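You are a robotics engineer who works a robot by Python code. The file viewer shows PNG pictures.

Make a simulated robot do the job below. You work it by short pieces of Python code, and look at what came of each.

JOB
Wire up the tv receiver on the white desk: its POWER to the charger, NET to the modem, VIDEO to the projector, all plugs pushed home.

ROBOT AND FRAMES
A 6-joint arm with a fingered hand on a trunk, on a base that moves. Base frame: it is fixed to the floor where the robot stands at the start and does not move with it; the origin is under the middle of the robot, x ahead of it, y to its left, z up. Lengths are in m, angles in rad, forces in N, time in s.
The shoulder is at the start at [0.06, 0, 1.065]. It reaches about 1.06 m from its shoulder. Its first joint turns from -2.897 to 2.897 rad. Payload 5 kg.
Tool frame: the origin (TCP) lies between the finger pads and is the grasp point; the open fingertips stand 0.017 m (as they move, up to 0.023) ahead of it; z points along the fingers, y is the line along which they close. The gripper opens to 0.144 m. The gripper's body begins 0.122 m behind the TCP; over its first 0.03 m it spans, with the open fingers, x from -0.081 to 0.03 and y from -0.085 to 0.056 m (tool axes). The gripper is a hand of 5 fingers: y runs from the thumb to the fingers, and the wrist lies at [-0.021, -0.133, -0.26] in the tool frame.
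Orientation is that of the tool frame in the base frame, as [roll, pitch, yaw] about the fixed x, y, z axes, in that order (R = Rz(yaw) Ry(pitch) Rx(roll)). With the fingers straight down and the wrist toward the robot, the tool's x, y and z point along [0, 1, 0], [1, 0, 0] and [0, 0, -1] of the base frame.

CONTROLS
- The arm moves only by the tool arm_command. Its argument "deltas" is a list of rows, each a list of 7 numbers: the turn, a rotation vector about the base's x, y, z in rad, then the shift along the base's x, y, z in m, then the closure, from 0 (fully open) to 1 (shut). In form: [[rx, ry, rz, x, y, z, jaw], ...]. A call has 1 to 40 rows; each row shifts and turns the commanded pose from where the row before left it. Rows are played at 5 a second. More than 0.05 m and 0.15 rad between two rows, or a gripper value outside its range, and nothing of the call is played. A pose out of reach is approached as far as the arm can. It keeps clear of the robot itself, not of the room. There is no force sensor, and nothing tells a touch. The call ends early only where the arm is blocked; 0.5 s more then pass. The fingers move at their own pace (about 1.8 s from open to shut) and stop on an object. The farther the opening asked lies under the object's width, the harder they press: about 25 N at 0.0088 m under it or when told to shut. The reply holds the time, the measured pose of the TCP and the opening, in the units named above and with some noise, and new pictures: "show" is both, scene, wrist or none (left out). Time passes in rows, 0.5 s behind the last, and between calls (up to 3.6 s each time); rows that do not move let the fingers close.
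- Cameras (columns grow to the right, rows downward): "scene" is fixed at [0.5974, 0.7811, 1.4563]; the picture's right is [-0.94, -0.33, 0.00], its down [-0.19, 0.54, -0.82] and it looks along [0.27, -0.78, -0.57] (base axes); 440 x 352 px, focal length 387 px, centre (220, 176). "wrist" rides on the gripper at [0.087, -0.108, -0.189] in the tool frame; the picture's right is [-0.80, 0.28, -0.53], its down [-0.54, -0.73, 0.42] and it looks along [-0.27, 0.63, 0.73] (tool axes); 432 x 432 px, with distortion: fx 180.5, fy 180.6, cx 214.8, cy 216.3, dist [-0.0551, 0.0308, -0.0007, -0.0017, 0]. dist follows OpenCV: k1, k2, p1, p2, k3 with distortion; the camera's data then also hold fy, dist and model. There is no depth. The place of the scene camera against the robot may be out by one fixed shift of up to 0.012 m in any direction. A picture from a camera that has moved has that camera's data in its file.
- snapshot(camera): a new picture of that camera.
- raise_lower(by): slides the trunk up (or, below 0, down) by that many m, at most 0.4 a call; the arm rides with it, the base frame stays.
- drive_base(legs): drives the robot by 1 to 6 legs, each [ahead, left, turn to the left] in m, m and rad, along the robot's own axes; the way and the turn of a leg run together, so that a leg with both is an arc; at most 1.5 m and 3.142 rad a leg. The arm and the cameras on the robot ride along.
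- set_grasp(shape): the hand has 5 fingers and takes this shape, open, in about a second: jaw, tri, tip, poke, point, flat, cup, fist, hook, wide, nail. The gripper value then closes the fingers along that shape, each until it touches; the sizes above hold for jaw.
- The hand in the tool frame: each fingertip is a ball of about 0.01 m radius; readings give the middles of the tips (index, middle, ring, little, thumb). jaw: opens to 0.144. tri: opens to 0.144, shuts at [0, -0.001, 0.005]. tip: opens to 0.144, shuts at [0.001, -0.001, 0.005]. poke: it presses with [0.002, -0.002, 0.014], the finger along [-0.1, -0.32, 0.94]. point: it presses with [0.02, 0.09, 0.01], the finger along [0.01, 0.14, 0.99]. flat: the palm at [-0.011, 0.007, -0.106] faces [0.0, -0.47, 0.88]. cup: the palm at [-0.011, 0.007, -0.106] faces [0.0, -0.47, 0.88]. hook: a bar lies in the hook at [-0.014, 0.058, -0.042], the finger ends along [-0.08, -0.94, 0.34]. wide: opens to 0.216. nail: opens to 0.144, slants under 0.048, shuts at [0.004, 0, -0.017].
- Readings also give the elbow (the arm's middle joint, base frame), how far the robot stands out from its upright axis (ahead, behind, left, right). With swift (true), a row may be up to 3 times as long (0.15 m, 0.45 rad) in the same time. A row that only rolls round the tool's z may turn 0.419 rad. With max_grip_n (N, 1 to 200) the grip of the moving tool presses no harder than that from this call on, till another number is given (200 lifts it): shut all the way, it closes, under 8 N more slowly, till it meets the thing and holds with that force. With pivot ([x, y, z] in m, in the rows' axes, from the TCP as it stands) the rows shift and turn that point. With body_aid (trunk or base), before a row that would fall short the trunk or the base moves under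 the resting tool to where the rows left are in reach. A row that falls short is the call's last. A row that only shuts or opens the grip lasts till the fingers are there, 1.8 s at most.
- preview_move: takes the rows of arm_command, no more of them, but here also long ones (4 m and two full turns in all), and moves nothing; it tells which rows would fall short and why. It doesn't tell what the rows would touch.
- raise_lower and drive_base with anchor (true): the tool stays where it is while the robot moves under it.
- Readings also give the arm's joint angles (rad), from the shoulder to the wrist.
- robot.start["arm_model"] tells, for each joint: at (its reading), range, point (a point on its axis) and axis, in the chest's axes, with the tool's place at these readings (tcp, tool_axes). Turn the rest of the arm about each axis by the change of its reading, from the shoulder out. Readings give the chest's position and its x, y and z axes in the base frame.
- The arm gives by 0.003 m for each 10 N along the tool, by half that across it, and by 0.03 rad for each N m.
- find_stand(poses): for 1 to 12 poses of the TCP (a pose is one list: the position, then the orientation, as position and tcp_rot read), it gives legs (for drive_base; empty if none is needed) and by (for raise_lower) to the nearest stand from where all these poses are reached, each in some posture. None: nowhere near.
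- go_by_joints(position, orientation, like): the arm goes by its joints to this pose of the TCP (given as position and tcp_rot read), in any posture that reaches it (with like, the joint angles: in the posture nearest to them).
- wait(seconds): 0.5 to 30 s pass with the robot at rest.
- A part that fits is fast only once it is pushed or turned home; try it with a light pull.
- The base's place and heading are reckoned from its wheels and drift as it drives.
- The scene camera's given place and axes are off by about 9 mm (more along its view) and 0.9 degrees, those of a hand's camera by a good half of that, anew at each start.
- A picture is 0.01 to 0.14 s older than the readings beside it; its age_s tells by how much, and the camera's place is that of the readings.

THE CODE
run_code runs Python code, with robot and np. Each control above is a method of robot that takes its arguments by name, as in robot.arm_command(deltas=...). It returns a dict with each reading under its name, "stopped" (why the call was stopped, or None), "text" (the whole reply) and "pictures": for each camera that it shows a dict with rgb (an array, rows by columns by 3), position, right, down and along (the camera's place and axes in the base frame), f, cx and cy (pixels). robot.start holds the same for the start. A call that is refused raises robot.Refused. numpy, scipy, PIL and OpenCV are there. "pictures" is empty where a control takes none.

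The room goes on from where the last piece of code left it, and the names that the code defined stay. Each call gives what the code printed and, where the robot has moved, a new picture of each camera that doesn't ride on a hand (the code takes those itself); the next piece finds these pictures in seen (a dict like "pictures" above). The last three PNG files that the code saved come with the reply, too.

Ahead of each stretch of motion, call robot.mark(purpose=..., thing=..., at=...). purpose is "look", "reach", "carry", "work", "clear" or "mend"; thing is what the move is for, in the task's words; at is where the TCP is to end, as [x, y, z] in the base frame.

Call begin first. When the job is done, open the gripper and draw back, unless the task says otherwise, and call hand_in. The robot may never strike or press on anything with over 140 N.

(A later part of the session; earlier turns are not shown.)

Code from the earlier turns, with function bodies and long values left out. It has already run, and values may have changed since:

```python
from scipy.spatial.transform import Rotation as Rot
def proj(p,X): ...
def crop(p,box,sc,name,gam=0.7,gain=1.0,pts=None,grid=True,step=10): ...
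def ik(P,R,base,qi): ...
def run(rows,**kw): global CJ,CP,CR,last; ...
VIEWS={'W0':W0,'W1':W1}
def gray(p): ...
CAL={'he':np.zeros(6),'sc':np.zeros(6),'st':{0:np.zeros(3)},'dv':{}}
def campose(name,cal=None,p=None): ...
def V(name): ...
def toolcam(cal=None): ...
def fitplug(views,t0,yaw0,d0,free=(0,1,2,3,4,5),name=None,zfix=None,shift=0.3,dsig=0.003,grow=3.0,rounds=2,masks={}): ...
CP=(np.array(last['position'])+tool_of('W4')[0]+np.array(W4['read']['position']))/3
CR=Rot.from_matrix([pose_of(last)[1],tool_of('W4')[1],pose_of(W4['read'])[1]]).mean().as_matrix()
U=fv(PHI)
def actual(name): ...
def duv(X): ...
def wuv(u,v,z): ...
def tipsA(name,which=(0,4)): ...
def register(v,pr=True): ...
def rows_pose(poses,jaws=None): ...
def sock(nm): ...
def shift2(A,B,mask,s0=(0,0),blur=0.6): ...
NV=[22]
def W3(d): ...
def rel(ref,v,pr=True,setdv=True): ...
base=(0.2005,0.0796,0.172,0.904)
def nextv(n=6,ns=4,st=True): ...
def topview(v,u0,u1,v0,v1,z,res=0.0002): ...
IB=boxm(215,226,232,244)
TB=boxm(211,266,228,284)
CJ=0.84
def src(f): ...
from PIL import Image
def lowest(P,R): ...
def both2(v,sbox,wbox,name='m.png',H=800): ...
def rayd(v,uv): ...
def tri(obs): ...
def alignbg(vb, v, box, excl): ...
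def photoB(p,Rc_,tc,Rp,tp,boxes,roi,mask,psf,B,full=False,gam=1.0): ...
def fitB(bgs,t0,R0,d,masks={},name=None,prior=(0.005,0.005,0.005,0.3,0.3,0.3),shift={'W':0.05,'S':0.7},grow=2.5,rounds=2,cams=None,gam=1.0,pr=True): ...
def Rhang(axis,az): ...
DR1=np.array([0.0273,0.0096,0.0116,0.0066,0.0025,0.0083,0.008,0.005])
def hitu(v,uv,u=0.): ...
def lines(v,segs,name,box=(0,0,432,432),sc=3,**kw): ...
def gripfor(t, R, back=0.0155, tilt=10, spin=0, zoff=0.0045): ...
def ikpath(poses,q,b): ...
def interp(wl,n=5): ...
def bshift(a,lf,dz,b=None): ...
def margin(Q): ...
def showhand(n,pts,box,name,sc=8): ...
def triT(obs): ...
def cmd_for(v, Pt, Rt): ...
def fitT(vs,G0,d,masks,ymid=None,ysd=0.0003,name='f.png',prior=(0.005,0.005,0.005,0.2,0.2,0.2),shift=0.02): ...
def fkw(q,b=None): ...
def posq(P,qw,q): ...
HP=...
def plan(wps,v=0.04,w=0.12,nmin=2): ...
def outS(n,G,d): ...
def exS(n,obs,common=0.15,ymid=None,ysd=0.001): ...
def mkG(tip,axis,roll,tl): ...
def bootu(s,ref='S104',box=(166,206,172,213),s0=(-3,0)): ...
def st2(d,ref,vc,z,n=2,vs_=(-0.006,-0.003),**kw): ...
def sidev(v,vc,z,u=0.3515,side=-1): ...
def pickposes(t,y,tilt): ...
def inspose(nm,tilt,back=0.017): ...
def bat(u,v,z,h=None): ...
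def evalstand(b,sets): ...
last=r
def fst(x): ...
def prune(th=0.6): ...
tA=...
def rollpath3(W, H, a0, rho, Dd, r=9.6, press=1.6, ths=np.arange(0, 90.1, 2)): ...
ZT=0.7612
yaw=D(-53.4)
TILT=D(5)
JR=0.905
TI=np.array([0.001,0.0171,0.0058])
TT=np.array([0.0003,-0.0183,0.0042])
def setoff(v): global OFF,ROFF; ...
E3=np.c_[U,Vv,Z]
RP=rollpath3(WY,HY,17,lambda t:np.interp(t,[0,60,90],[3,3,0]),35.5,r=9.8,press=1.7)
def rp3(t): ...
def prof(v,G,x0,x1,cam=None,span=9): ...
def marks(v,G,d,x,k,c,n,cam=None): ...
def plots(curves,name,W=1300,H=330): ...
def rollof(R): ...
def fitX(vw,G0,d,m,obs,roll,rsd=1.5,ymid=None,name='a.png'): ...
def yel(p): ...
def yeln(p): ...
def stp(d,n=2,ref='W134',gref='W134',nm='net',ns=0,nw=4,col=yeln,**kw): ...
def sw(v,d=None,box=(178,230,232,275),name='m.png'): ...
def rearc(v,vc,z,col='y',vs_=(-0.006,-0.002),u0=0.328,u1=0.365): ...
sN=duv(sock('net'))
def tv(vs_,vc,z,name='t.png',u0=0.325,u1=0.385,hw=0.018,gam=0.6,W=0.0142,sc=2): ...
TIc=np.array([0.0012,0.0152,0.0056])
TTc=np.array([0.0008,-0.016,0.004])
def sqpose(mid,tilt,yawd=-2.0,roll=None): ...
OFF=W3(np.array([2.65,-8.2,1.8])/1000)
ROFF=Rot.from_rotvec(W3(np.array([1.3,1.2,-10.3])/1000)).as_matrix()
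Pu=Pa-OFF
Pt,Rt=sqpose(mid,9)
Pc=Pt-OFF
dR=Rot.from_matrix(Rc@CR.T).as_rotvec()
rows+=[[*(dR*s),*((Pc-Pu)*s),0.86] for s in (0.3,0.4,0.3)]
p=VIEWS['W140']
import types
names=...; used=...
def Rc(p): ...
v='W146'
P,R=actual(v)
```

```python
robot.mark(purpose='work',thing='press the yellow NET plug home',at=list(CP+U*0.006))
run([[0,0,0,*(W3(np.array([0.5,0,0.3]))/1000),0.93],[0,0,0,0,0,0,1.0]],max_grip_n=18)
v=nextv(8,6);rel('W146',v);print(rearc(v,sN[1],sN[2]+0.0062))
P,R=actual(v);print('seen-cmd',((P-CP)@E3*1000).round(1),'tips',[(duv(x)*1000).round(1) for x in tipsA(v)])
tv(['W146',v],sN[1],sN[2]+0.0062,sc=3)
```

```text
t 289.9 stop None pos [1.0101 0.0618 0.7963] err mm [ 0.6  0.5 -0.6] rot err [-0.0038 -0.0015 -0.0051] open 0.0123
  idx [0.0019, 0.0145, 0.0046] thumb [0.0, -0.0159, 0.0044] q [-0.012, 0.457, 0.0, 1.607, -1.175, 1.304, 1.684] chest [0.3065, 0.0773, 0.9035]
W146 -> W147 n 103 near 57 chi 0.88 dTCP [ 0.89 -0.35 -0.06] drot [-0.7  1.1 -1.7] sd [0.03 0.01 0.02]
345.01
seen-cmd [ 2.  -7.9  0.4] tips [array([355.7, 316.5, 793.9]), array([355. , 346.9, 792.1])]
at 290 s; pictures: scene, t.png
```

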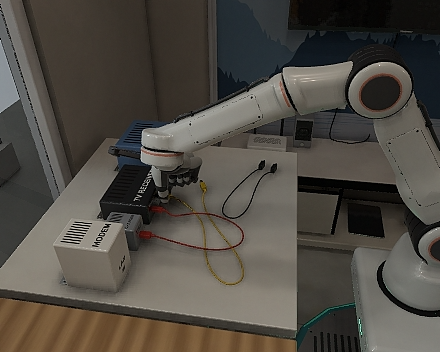

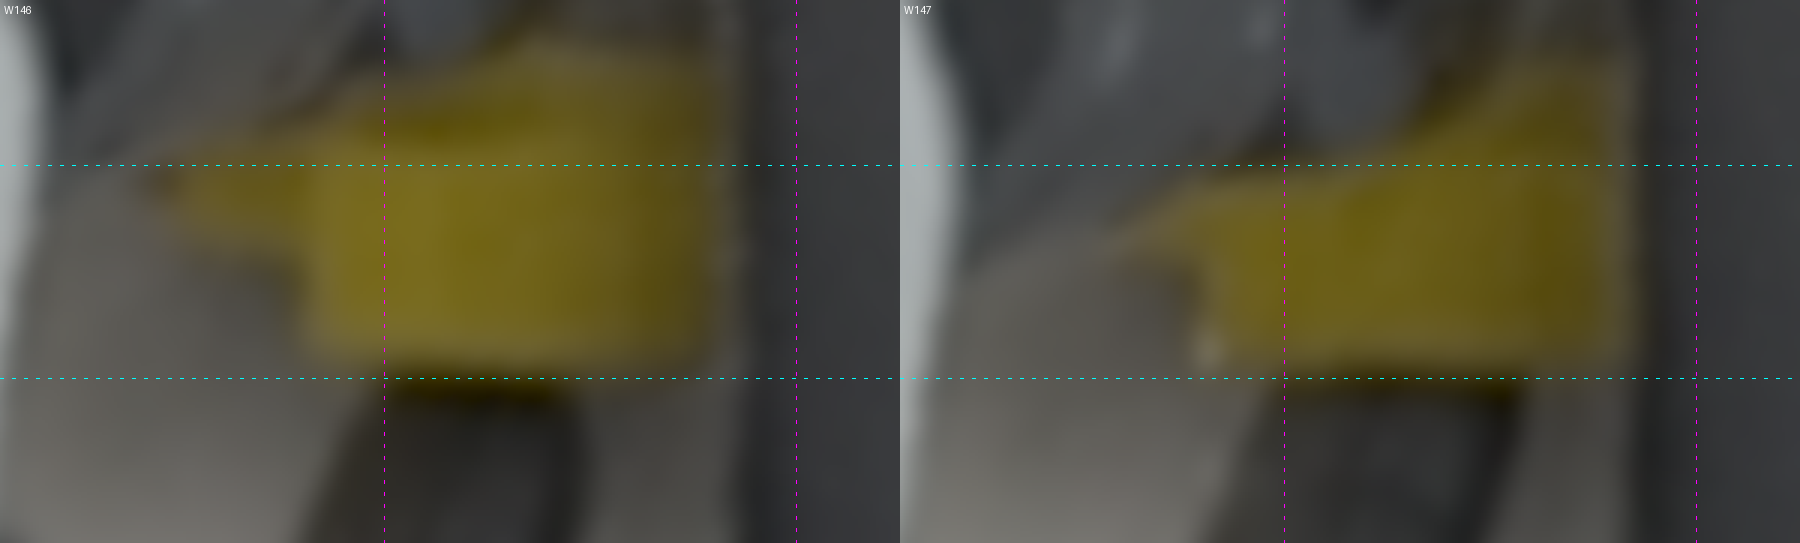

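```python
def push(d,ref,sk,col='y',hz=0.0062,n=4,show=True,**kw):
    d=W3(np.array(d)/1000);prev='W%d'%NV[0]
    run([[0,0,0,*(d/n),CJ]]*n,**kw)
    v=nextv(6,4);rel(ref,v);P,R=actual(v);P0,_=actual(ref)
    print('rear u',rearc(v,sk[1],sk[2]+hz,col),'lag',(((CP-CPREF)-(P-P0))@E3*1000).round(1),'thumb',shift2(gray(VIEWS[ref]),gray(VIEWS[v]),TB)[0],'idx',shift2(gray(VIEWS[ref]),gray(VIEWS[v]),IB)[0])
    if show: tv([prev,v],sk[1],sk[2]+hz,sc=3)
    return v
CPREF=CP.copy()
v=push((5,0.8,2.8),'W147',sN)
```

```text
t 291.2 stop None pos [1.013  0.0624 0.7977] err mm [-1.2 -0.6 -2. ] rot err [-0.0024  0.0018 -0.0058] open 0.0103
  idx [0.0021, 0.0145, 0.0061] thumb [-0.001, -0.0144, 0.0036] q [-0.012, 0.464, 0.0, 1.593, -1.171, 1.312, 1.672] chest [0.3065, 0.0771, 0.9028]
W147 -> W148 n 102 near 56 chi 1.14 dTCP [2.08 0.26 0.98] drot [1.4 2.6 0.3] sd [0.03 0.01 0.02]
rear u 345.7 lag [2.9 0.5 1.8] thumb [ 0.69 -0.75] idx [ 0.23 -0.29]
at 291 s; pictures: scene, t.png
```

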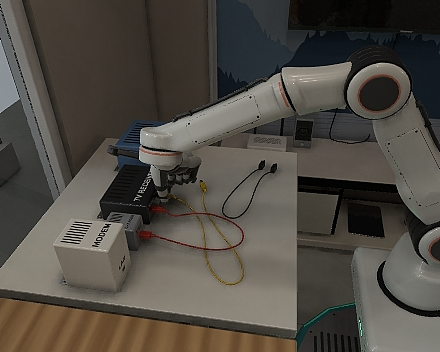

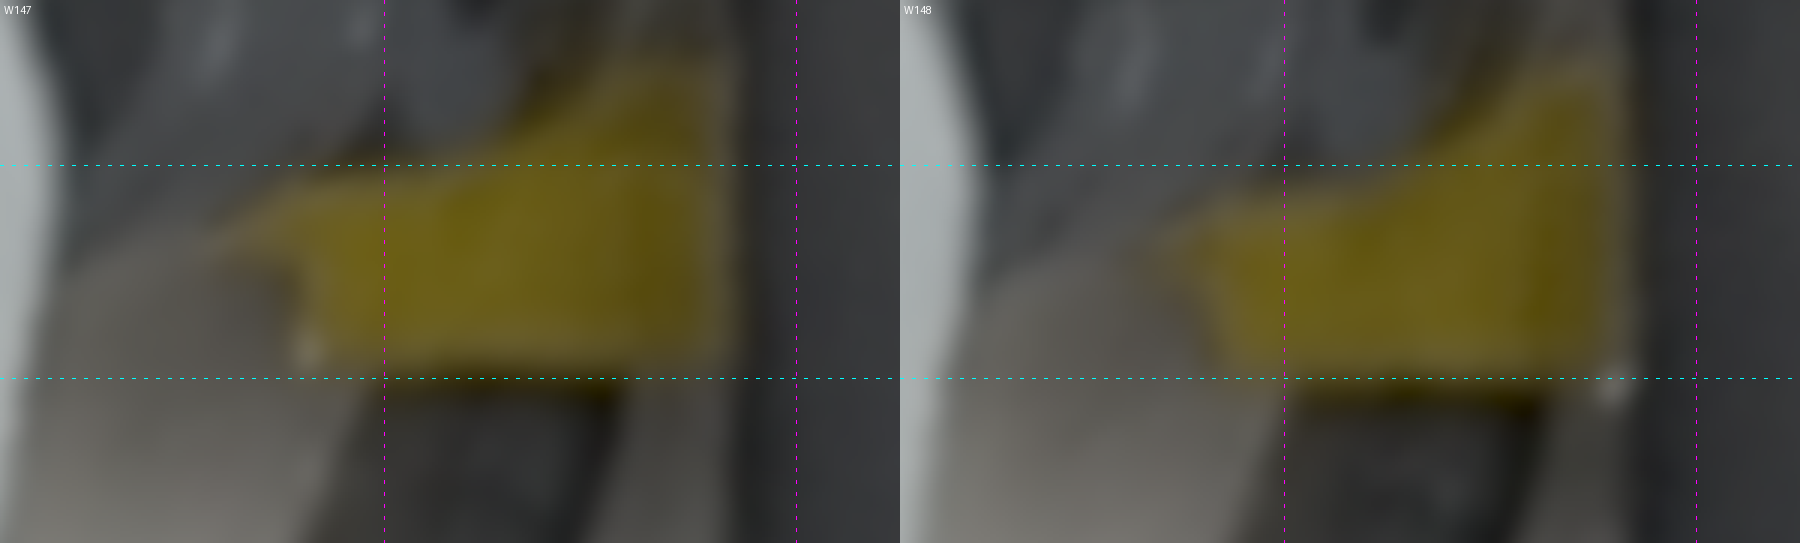

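```python
v=push((3.5,0.8,1.0),'W147',sN,max_grip_n=22)
```

```text
t 292.2 stop None pos [1.013  0.0622 0.7982] err mm [-4.5 -2.3 -2.5] rot err [-0.0025  0.0027 -0.0068] open 0.0113
  idx [0.0017, 0.0149, 0.006] thumb [-0.0007, -0.0145, 0.0022] q [-0.012, 0.471, 0.0, 1.583, -1.171, 1.318, 1.665] chest [0.3066, 0.0772, 0.9028]
W147 -> W149 n 105 near 59 chi 1.16 dTCP [4.28 0.4  0.96] drot [1.6 4.  1.2] sd [0.03 0.01 0.02]
rear u 346.93 lag [4.2 1.2 2.8] thumb [ 0.94 -0.54] idx [ 0.72 -0.05]
at 292 s; pictures: scene, t.png
```

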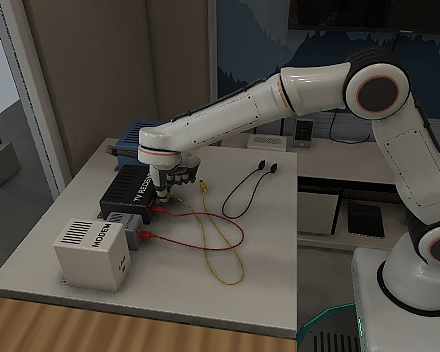

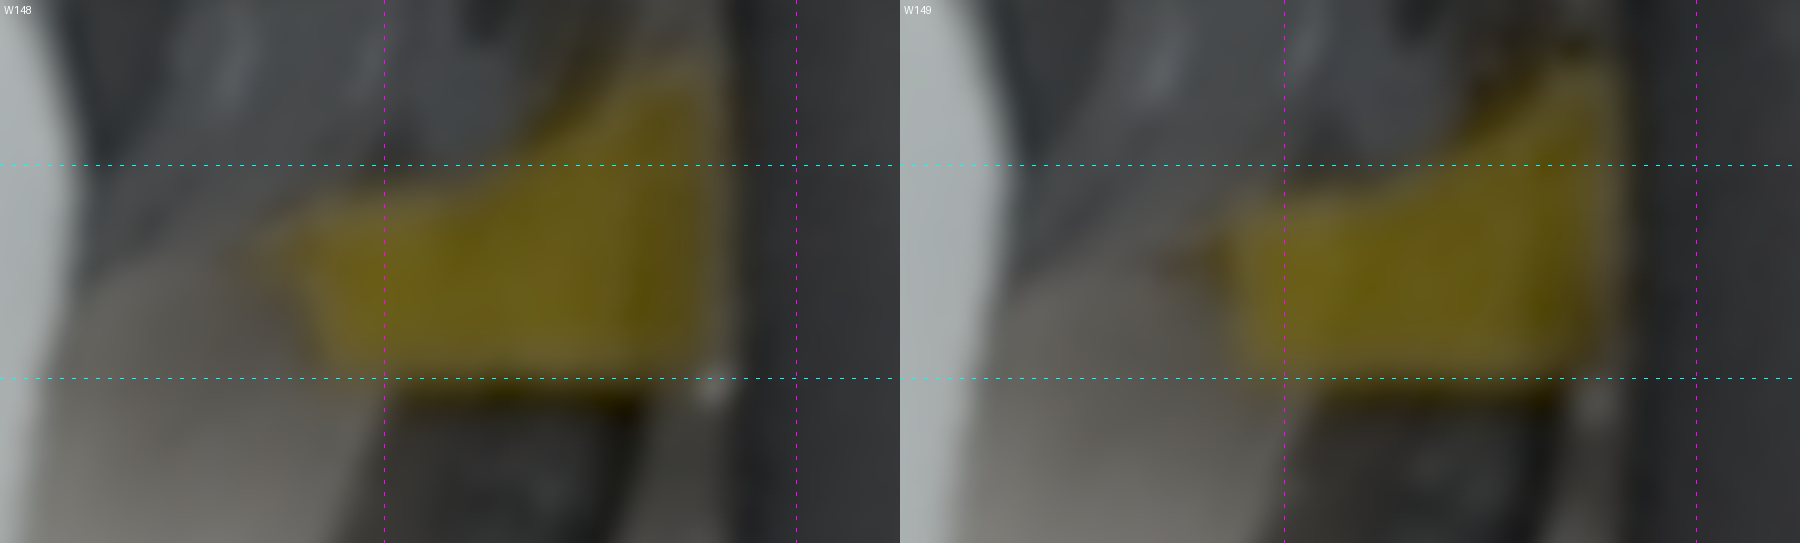

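```python
v=push((4.0,0.8,0.6),'W147',sN)
```

```text
t 293.2 stop None pos [1.0167 0.0651 0.7973] err mm [-4.6 -0.9 -4. ] rot err [-0.0021  0.0059 -0.0086] open 0.0113
  idx [0.0017, 0.0149, 0.006] thumb [-0.0007, -0.0145, 0.0022] q [-0.012, 0.48, 0.0, 1.569, -1.171, 1.325, 1.66] chest [0.3065, 0.0771, 0.9028]
W147 -> W150 n 95 near 56 chi 1.37 dTCP [6.83 0.71 1.09] drot [1.1 5.  0.3] sd [0.04 0.02 0.03]
rear u 349.03 lag [5.7 1.7 3.3] thumb [ 0.93 -0.54] idx [ 0.94 -0.39]
at 293 s; pictures: scene, t.png
```

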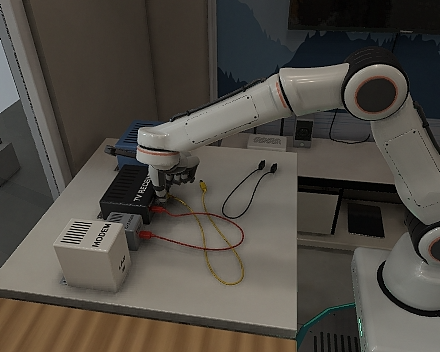

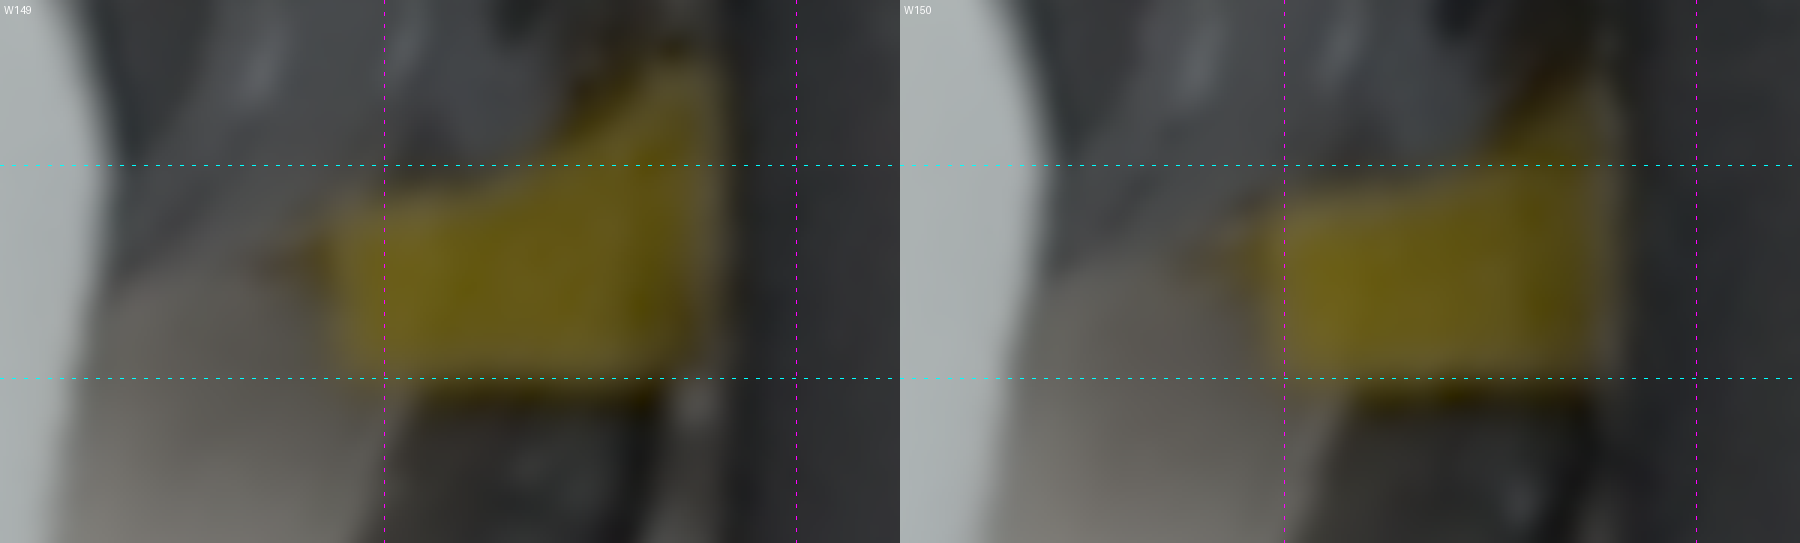

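```python
v=push((3.0,0.9,0.7),'W147',sN)
```

```text
t 294.1 stop None pos [1.018  0.0638 0.7978] err mm [-6.1 -3.6 -4.2] rot err [-0.0034  0.0077 -0.0098] open 0.0113
  idx [0.0017, 0.0149, 0.006] thumb [-0.0024, -0.0135, 0.0034] q [-0.014, 0.487, 0.0, 1.559, -1.173, 1.332, 1.656] chest [0.3064, 0.077, 0.9028]
W147 -> W151 n 97 near 56 chi 1.62 dTCP [8.74 0.73 0.88] drot [ 0.5  6.  -2. ] sd [0.04 0.02 0.03]
rear u 349.03 lag [6.8 2.6 4.2] thumb [2.01 0.  ] idx [ 3.24 -3.41]
at 294 s; pictures: scene, t.png
```

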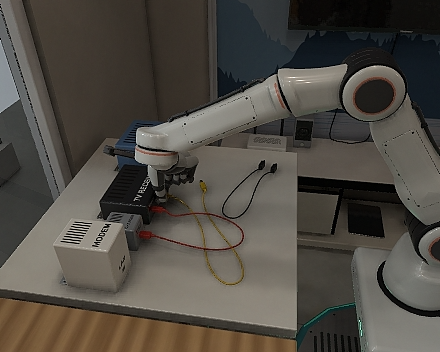

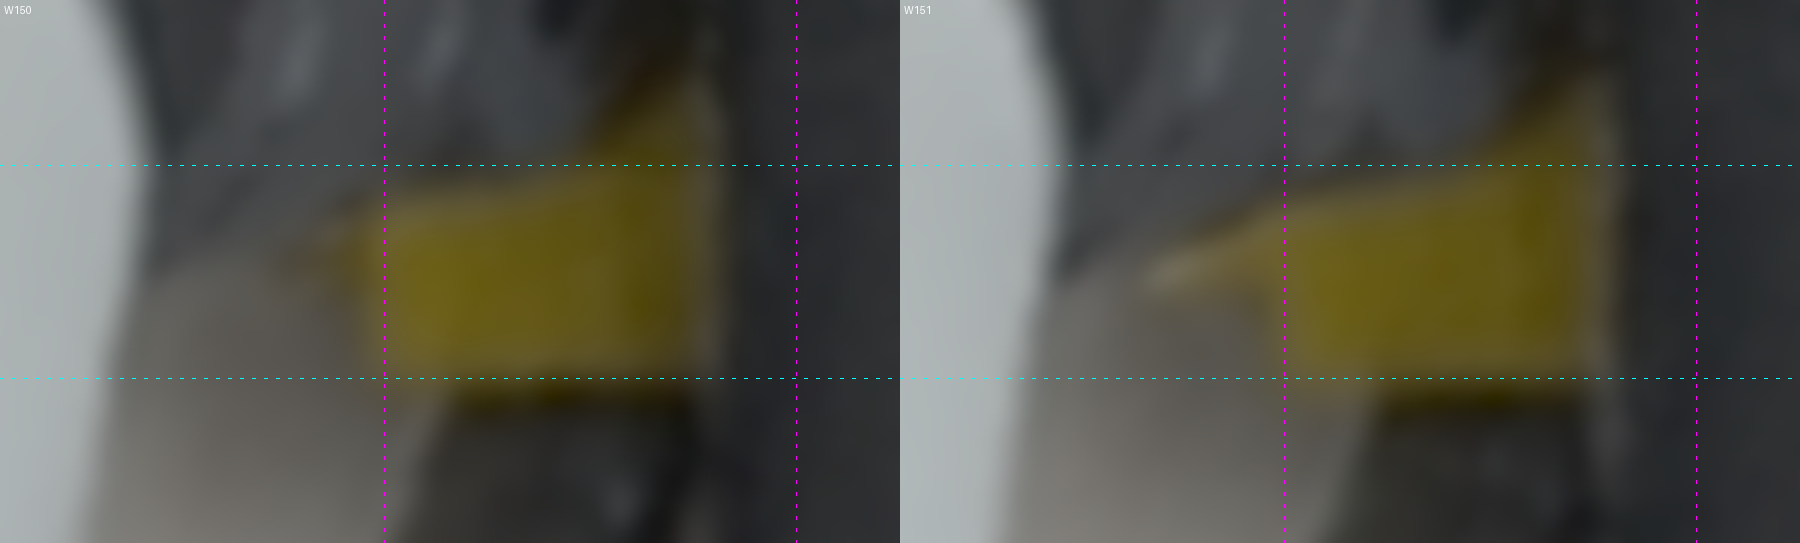

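```python
both2('W151',(135,165,190,215),(175,190,275,290),name='m.png',H=800)
print([(duv(x)*1000).round(1) for x in tipsA('W151')])
```

```text
[array([364.4, 316.8, 793.3]), array([361.1, 345.4, 793.8])]
at 294 s; pictures: m.png
```

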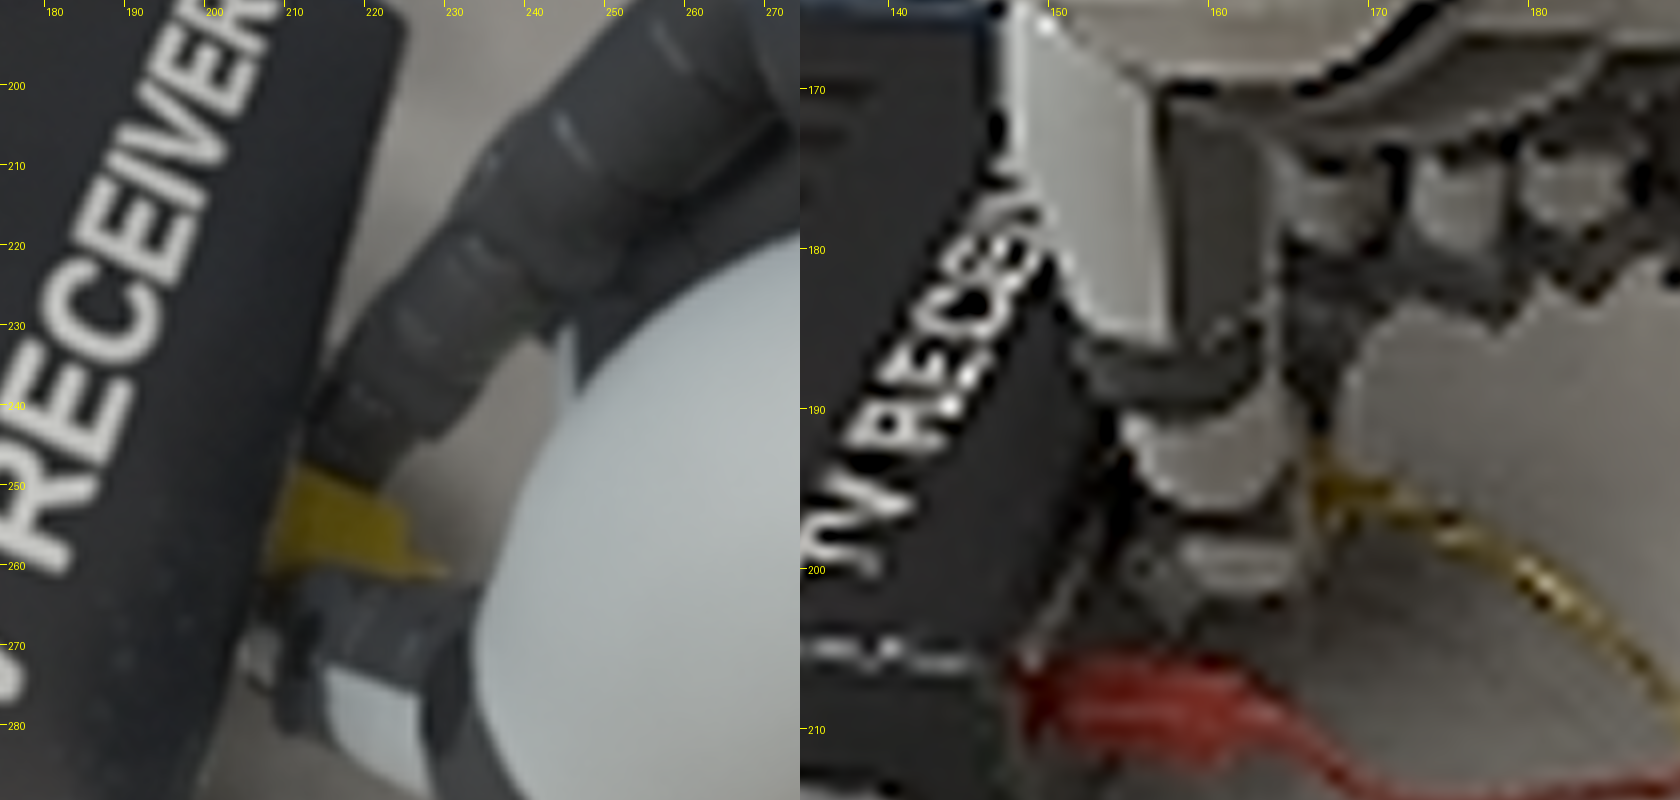

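```python
def wig(pts,ref,sk,col='y',hz=0.0062,**kw):
    prev='W%d'%NV[0];rows=[];p0=np.zeros(3)
    for p in pts: rows.append([0,0,0,*W3((np.array(p)-p0)/1000),CJ]);p0=np.array(p,float)
    run(rows,**kw);v=nextv(8,4);rel(ref,v);P,R=actual(v);P0,_=actual(ref)
    print('rear u',rearc(v,sk[1],sk[2]+hz,col),'lag',(((CP-CPREF)-(P-P0))@E3*1000).round(1),'thumb',shift2(gray(VIEWS[ref]),gray(VIEWS[v]),TB)[0])
    tv([prev,v],sk[1],sk[2]+hz,sc=3);return v
v=wig([(0,0,-1),(0,-0.5,-2),(0,-1.5,-2),(0,-2.2,-1),(0,-2.2,0),(0,-1.5,0.8),(0,-1,0)],'W147',sN)
```

```text
t 295.7 stop None pos [1.0197 0.0653 0.7977] err mm [-4.6 -1.1 -4.3] rot err [-0.003   0.0057 -0.0098] open 0.0113
  idx [0.0017, 0.0149, 0.006] thumb [-0.0041, -0.014, 0.0035] q [-0.012, 0.487, 0.0, 1.557, -1.171, 1.33, 1.656] chest [0.3067, 0.0771, 0.9027]
W147 -> W152 n 98 near 58 chi 1.46 dTCP [9.76 0.49 0.88] drot [ 0.7  4.4 -1. ] sd [0.04 0.02 0.03]
rear u 349.31 lag [5.7 1.8 4.2] thumb [2.43 0.32]
at 296 s; pictures: scene, t.png
```

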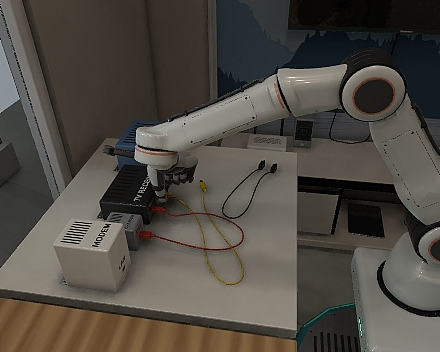

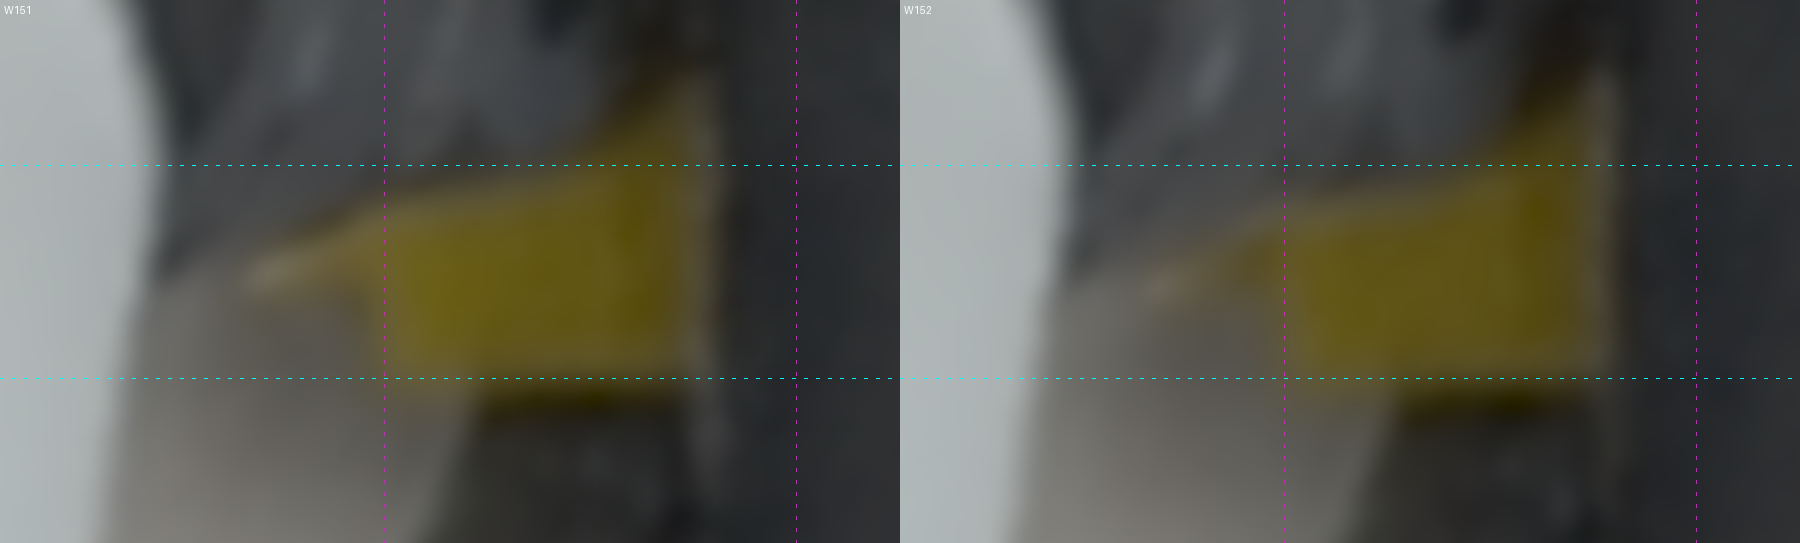

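```python
qn=np.array(last['joint angles'])
for tl_ in (9,24,35,45,55):
    Pt,Rt=sqpose(wuv(0.359,sN[1],sN[2]),tl_);q_,e_=ik(Pt-OFF,ROFF.T@Rt,base,qn)
    Rt_,tt=toolcam();X=np.array([duv(x) for x in HP@Rt.T+Pt]);k=X[:,0]<0.335
    print(tl_,q_.round(2),round(e_,4),margin(q_[None]),'cam',duv(Pt+Rt@tt).round(3),'lowest behind',(X[k,2].min()-ZT).round(3))
print(HP.round(3))
```

```text
9 [-0.01  0.47  0.    1.6  -1.17  1.3   1.68] 0.0 [2.85 1.59 0.97 1.69 1.56 1.33] cam [0.42  0.445 0.992] lowest behind 0.066
24 [-0.01  0.33  0.    1.86 -1.29  0.99  2.14] 0.0 [2.85 1.73 0.71 1.58 1.87 0.86] cam [0.366 0.446 1.001] lowest behind 0.049
35 [-0.01  0.28  0.    2.02 -1.52  0.84  2.56] 0.0 [2.85 1.74 0.55 1.35 2.02 0.44] cam [0.325 0.446 0.998] lowest behind 0.035
45 [-0.    0.26  0.    2.14 -1.83  0.79  3.  ] 0.0006 [2.86 1.73 0.43 1.03 2.07 0.  ] cam [0.289 0.446 0.989] lowest behind 0.018
55 [-0.02  0.25  0.    2.12 -1.81  0.82  3.  ] 0.0472 [2.84 1.71 0.44 1.05 2.04 0.  ] cam [0.256 0.445 0.975] lowest behind 0.001
[[ 0.011  0.026  0.016]
 [ 0.011 -0.026  0.014]
 [ 0.026  0.     0.005]
 [ 0.025  0.062 -0.05 ]
 [ 0.034  0.062 -0.12 ]
 [-0.08   0.028 -0.055]
 [-0.082  0.04  -0.115]
 [-0.055  0.04  -0.036]
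 [-0.055  0.058 -0.115]
 [-0.08  -0.03  -0.15 ]
 [ 0.03  -0.074 -0.07 ]
 [ 0.11  -0.13  -0.17 ]
 [ 0.11  -0.085 -0.17 ]
 [ 0.11  -0.108 -0.22 ]
 [ 0.04  -0.09  -0.3  ]
 [-0.08  -0.18  -0.26 ]
 [ 0.04  -0.18  -0.26 ]]
at 296 s; pictures: none, as the robot has not moved
```

```python
Pa,Ra=actual('W152');OFF=actual('W147')[0]-CPREF;ROFF=actual('W147')[1]@CR.T;Pu=Pa-OFF
Pt,Rt=sqpose(wuv(0.359,sN[1]+0.0002,sN[2]),27)
print((Pu-CP)@E3*1000,(Pt-Pa)@E3*1000)
robot.mark(purpose='mend',thing='yellow NET plug, about 1 mm short: regrip leaning',at=list(Pt-OFF))
rows=rows_pose([(CP+(Pu-CP)*s,CR) for s in (0.5,1.0)])
rows+=[[0,0,0,0,0,0,0.86]]
dR=Rot.from_matrix(ROFF.T@Rt@CR.T).as_rotvec()
rows+=[[*(dR*s),*((Pt-OFF-Pu)*s),0.86] for s in (0.15,0.25,0.25,0.25,0.1)]
run(rows);v=nextv(16,8);CAL['dv'][v]=CAL['dv']['W147'].copy();register(v);print(rearc(v,sN[1],sN[2]+0.0062))
P,R=actual(v);print('mid if shut',(duv(P+R@(TTc+TIc)/2)*1000).round(1),((R@(TTc-TIc))@E3*1000).round(1),'cam',duv(campose(v)[1]))
tv(['W152',v],sN[1],sN[2]+0.0062,sc=3)
both2(v,(135,165,190,215),(160,215,250,305),name='m.png',H=800)
```

```text
[-5.73560596 -1.8080272  -4.22410883] [-7.49104072 -0.56669901 -0.56290743]
t 298.5 stop None pos [1.0112 0.0631 0.7964] err mm [-0.5  1.4 -0.8] rot err [-0.0007 -0.0022  0.0033] open 0.0193
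  idx [0.0009, 0.02, 0.0063] thumb [-0.0003, -0.0214, 0.005] q [-0.005, 0.307, 0.0, 1.908, -1.328, 0.937, 2.238] chest [0.3069, 0.0774, 0.9028]
W153 n 22 rms 0.029 dv [-2.2  0.9  0.5  0.2 -0.7  0.1] TCP [1.0152 0.0552 0.7976] vs cmd [ 3.5 -6.5  0.4] [-0.0002 -0.0006 -0.0064]
350.37
mid if shut [359.2 332.4 793.7] [-0.2 31.2  0.1] cam [0.35379291 0.44678475 1.00111188]
at 299 s; pictures: scene, t.png, m.png
```

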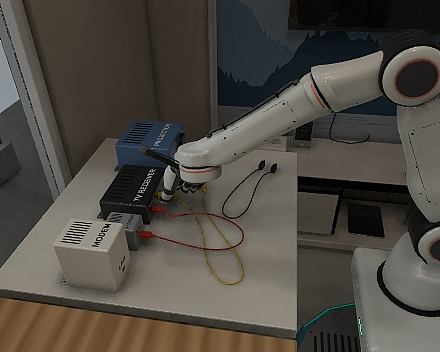

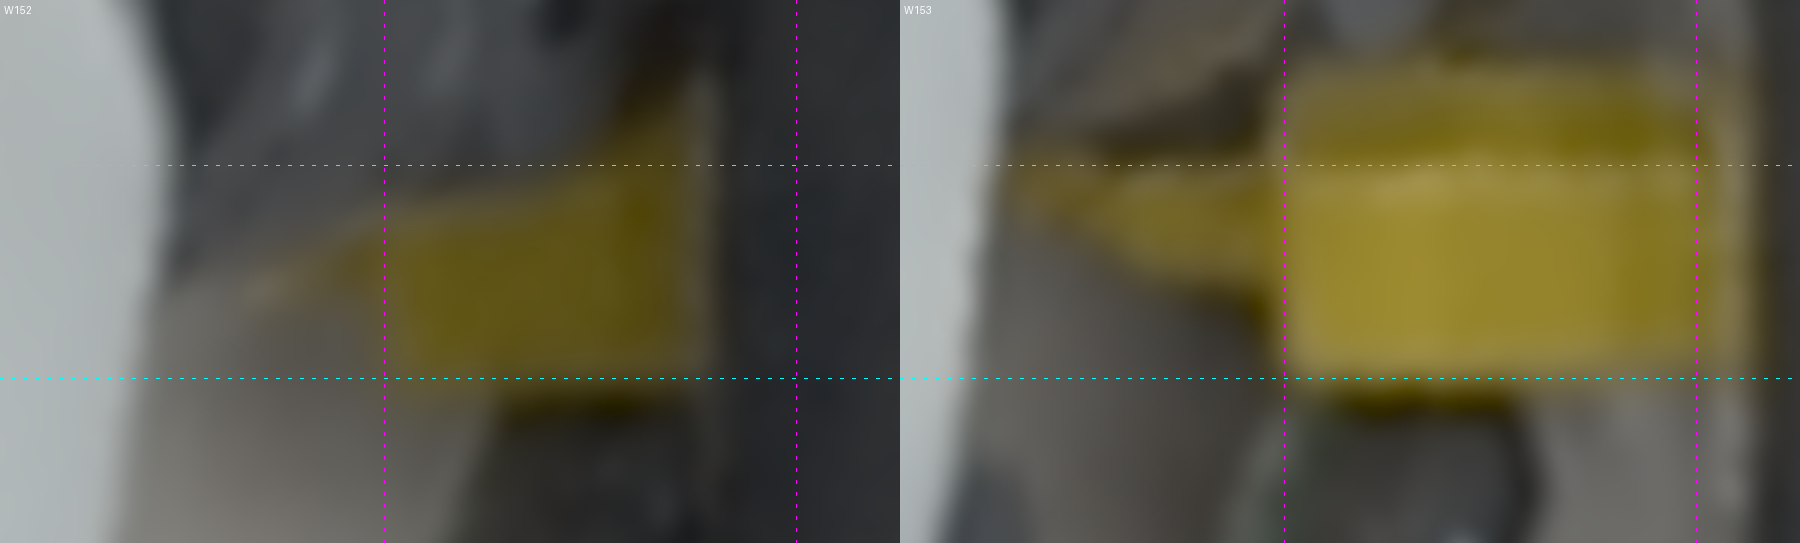

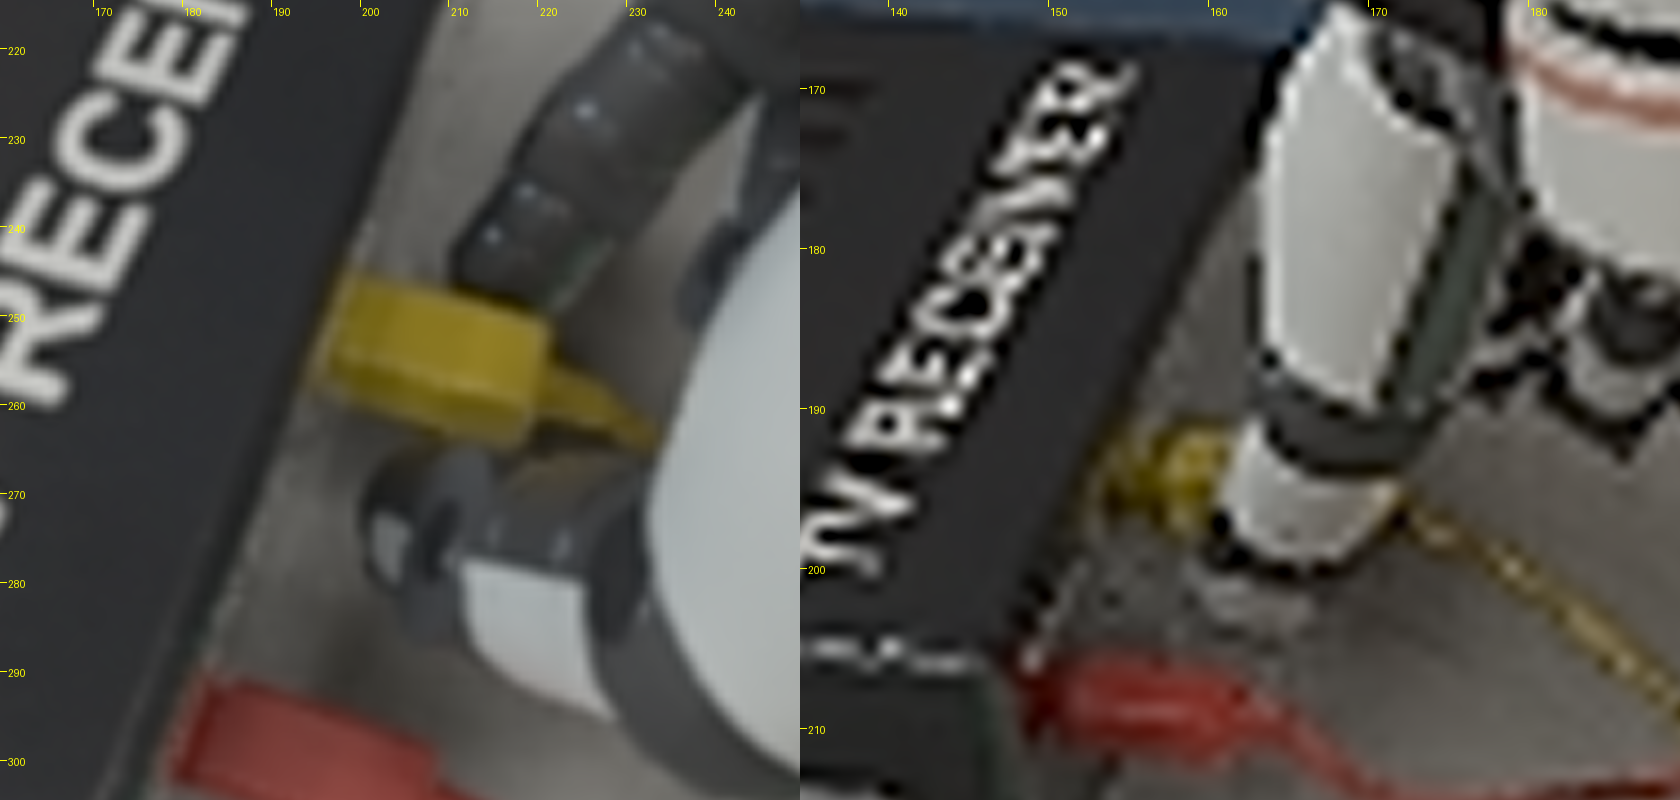

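```python
sP=duv(sock('pow'));print(DR1)
print('red1',rearc('W153',sP[1],sP[2]+0.0035,'r',vs_=(-0.005,-0.003)),'yellow',[rearc('W153',sN[1],sN[2]+0.0062,'y',vs_=a) for a in[(-0.006,-0.003),(-0.005,-0.004),(0.009,0.012)]])
I,us,vs=topview('W153',0.340,0.386,sN[1]-0.004,sN[1]+0.003,sN[2]+0.0062);pr=I.mean(0)
for u_,p_ in list(zip(us,pr))[::4]: print(round(u_*1000,1),p_.round(0))
I=topview('W153',0.33,0.39,sN[1]-0.02,sP[1]+0.02,sN[2]+0.005)[0];Image.fromarray((np.clip(I/255,0,1)**0.6*255).astype(np.uint8)).resize((600,980),Image.BICUBIC).save('t.png')
```

```text
[0.0273 0.0096 0.0116 0.0066 0.0025 0.0083 0.008  0.005 ]
red1 350.28 yellow [np.float64(350.47), np.float64(350.48), np.float64(349.88)]
340.0 [42. 37. 22.]
340.8 [44. 39. 21.]
341.6 [45. 39. 19.]
342.4 [45. 38. 17.]
343.2 [44. 37. 15.]
344.0 [44. 36. 14.]
344.8 [42. 35. 12.]
345.6 [41. 34. 11.]
346.4 [42. 34. 10.]
347.2 [43. 35.  9.]
348.0 [45. 35.  8.]
348.8 [49. 38.  5.]
349.6 [59. 46.  7.]
350.4 [74. 59. 12.]
351.2 [90. 73. 18.]
352.0 [100.  82.  20.]
352.8 [104.  85.  18.]
353.6 [105.  86.  16.]
354.4 [107.  87.  15.]
355.2 [108.  88.  15.]
356.0 [110.  89.  15.]
356.8 [111.  91.  16.]
357.6 [112.  92.  16.]
358.4 [113.  92.  16.]
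359.2 [114.  93.  17.]
360.0 [113.  93.  17.]
360.8 [111.  91.  16.]
361.6 [109.  89.  15.]
362.4 [108.  88.  14.]
363.2 [107.  87.  14.]
364.0 [106.  86.  14.]
364.8 [106.  86.  14.]
365.6 [105.  86.  14.]
366.4 [105.  86.  14.]
367.2 [105.  86.  14.]
368.0 [104.  85.  14.]
368.8 [104.  85.  14.]
369.6 [103.  84.  14.]
370.4 [101.  83.  14.]
371.2 [99. 81. 14.]
372.0 [96. 78. 13.]
372.8 [91. 74. 11.]
373.6 [87. 71.  9.]
374.4 [85. 69.  9.]
375.2 [85. 70.  9.]
376.0 [84. 70. 10.]
376.8 [83. 69. 11.]
377.6 [80. 66. 11.]
378.4 [77. 64. 13.]
379.2 [78. 66. 21.]
380.0 [79. 67. 28.]
380.8 [68. 58. 27.]
381.6 [48. 41. 18.]
382.4 [30. 25. 11.]
383.2 [21. 18. 10.]
384.0 [19. 18. 14.]
384.8 [19. 19. 18.]
385.6 [20. 20. 20.]
at 299 s; pictures: t.png
```

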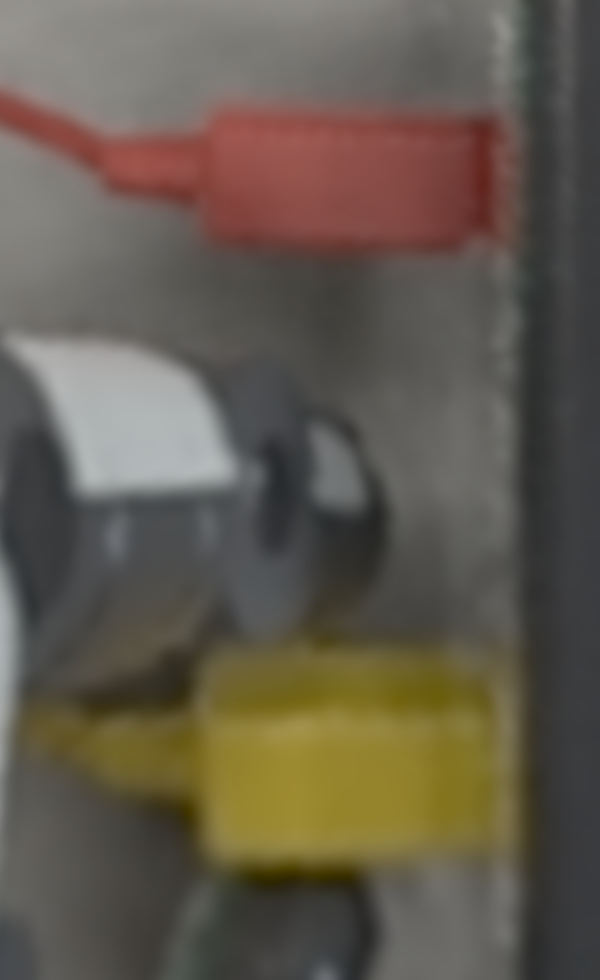

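```python
robot.mark(purpose='work',thing='light pull on the yellow NET plug',at=list(CP-U*0.003))
CPREF=CP.copy()
run([[0,0,0,*W3(np.array([0,-0.8,0])/1000),0.93],[0,0,0,0,0,0,1.0]]+[[0,0,0,*W3(np.array([-1.4,-0.15,-0.4])/1000),1.0]]*2,max_grip_n=10)
v=nextv(10,4);rel('W153',v);P,R=actual(v);print('rear',rearc(v,sN[1],sN[2]+0.0062),'lag',(((CP-CPREF)-(P-actual('W153')[0]))@E3*1000).round(1))
tv(['W153',v],sN[1],sN[2]+0.0062,sc=3)
```

```text
t 300.2 stop None pos [1.0106 0.0617 0.7962] err mm [ 1.4  1.6 -0.2] rot err [-0.0007 -0.0022  0.0033] open 0.0139
  idx [0.0007, 0.0151, 0.0049] thumb [0.0007, -0.0171, 0.0042] q [-0.003, 0.304, 0.0, 1.913, -1.332, 0.934, 2.241] chest [0.3078, 0.0772, 0.9041]
W153 -> W154 n 116 near 66 chi 0.71 dTCP [-1.   -1.03 -0.07] drot [-0.3 -1.   0.1] sd [0.02 0.01 0.02]
rear 350.21 lag [-1.8 -0.1 -0.7]
at 300 s; pictures: scene, t.png
```

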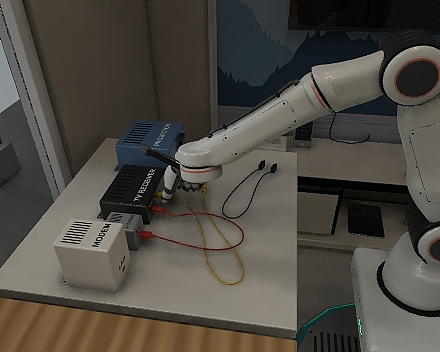

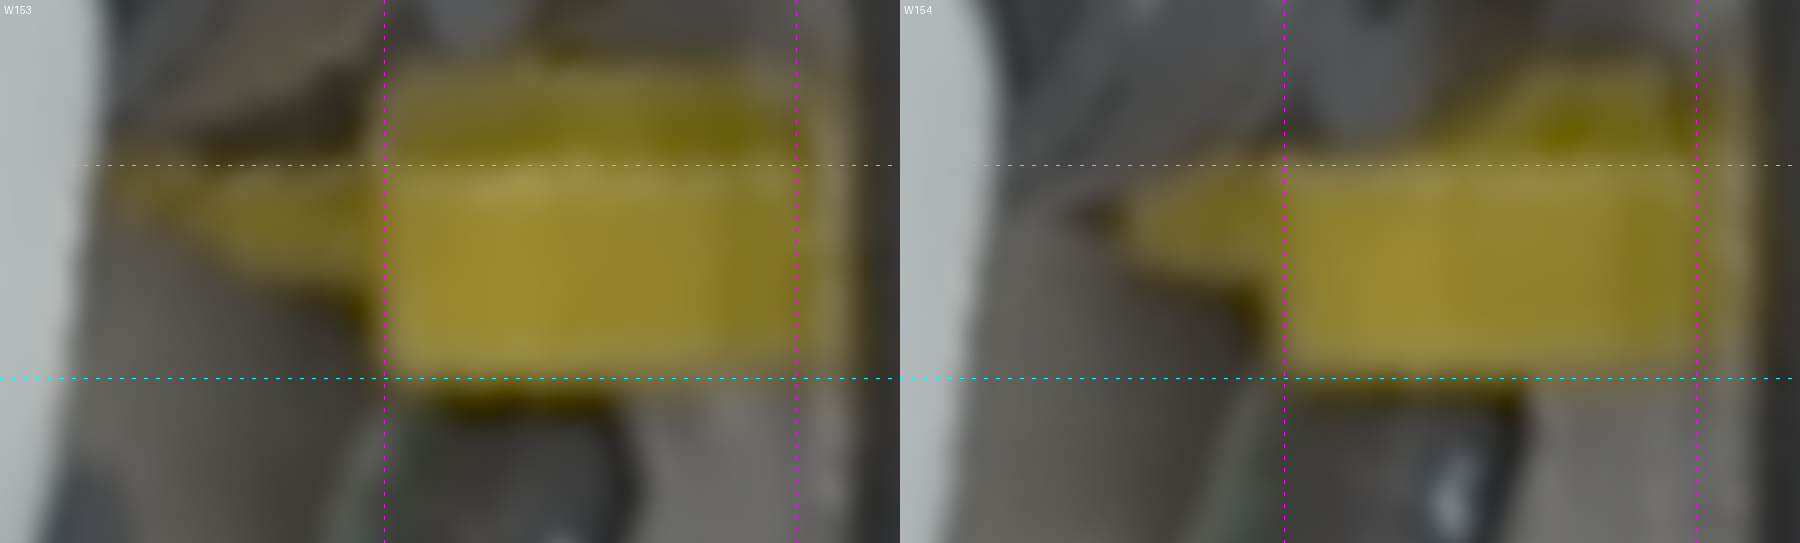

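```python
print(src(fitplug));print('tA',tA,duv(tA),'yaw',np.degrees(yaw),'TILT',np.degrees(TILT),'JR',JR,TI,TT)
np.set_printoptions(linewidth=150,suppress=True);print(RP[::4].round(1))
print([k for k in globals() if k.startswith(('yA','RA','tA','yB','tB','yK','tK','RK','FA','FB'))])
for w in ['W129','W130','W131','W132','W133','W153']:
    print(w,proj(V(w),tA[None]).round(1),duv(campose(w)[1]).round(3))
crop(VIEWS['S153'],(180,150,300,240),10,'s.png',gam=0.7)
```

```text
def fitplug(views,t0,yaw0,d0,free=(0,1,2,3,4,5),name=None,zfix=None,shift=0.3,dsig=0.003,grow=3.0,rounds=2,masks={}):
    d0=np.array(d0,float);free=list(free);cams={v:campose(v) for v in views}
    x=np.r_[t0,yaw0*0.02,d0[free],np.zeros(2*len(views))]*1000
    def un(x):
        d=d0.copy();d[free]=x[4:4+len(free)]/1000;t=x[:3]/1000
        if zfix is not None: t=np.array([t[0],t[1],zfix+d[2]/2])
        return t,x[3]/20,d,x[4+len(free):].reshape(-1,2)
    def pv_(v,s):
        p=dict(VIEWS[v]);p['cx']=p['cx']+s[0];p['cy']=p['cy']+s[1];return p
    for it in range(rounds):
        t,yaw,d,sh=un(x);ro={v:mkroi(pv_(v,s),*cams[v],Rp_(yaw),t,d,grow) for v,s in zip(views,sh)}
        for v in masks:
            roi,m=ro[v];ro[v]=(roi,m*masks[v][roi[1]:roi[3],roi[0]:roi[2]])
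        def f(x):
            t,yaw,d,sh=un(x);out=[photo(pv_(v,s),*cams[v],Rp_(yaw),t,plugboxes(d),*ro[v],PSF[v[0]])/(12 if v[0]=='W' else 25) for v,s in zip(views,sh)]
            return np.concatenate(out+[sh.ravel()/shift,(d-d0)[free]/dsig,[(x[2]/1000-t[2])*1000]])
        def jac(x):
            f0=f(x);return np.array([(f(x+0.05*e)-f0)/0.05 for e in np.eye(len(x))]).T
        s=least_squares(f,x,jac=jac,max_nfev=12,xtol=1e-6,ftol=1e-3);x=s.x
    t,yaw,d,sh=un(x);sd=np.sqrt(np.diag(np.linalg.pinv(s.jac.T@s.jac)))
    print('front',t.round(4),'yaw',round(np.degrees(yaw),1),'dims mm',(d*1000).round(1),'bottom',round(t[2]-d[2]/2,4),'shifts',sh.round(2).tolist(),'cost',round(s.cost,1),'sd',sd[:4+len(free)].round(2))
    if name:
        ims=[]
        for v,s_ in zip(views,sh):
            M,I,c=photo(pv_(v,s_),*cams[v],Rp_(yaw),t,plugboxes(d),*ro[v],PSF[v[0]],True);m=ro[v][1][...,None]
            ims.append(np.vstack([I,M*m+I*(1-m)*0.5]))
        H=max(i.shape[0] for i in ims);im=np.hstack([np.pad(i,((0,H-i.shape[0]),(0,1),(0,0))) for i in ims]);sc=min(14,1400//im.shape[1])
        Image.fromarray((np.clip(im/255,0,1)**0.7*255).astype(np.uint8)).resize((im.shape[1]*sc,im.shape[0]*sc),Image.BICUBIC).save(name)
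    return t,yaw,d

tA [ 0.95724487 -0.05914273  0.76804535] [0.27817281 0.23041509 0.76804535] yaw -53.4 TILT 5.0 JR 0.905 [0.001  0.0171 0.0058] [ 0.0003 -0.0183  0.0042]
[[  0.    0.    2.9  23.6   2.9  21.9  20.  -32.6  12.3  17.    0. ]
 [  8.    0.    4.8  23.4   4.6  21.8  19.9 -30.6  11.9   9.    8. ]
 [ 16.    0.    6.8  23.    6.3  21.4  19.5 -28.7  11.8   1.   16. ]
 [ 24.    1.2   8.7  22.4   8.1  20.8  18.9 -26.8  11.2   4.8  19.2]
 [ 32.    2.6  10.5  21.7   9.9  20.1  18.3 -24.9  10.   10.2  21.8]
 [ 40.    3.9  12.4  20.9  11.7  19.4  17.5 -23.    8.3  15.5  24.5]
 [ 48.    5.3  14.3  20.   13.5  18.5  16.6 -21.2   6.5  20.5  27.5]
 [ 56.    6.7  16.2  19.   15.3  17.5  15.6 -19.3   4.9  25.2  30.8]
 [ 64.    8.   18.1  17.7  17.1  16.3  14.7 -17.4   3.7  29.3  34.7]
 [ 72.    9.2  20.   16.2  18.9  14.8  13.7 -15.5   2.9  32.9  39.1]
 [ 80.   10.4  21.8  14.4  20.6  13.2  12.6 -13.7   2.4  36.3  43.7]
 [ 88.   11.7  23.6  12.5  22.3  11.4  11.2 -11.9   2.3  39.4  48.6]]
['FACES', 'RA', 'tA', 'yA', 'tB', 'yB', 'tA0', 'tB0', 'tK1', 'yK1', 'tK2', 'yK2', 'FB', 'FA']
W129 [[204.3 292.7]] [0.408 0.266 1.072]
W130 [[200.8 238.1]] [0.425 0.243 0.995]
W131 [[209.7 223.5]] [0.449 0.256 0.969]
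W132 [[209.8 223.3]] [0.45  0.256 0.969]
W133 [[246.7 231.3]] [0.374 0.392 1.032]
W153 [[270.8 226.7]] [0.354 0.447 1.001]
at 300 s; pictures: s.png
```

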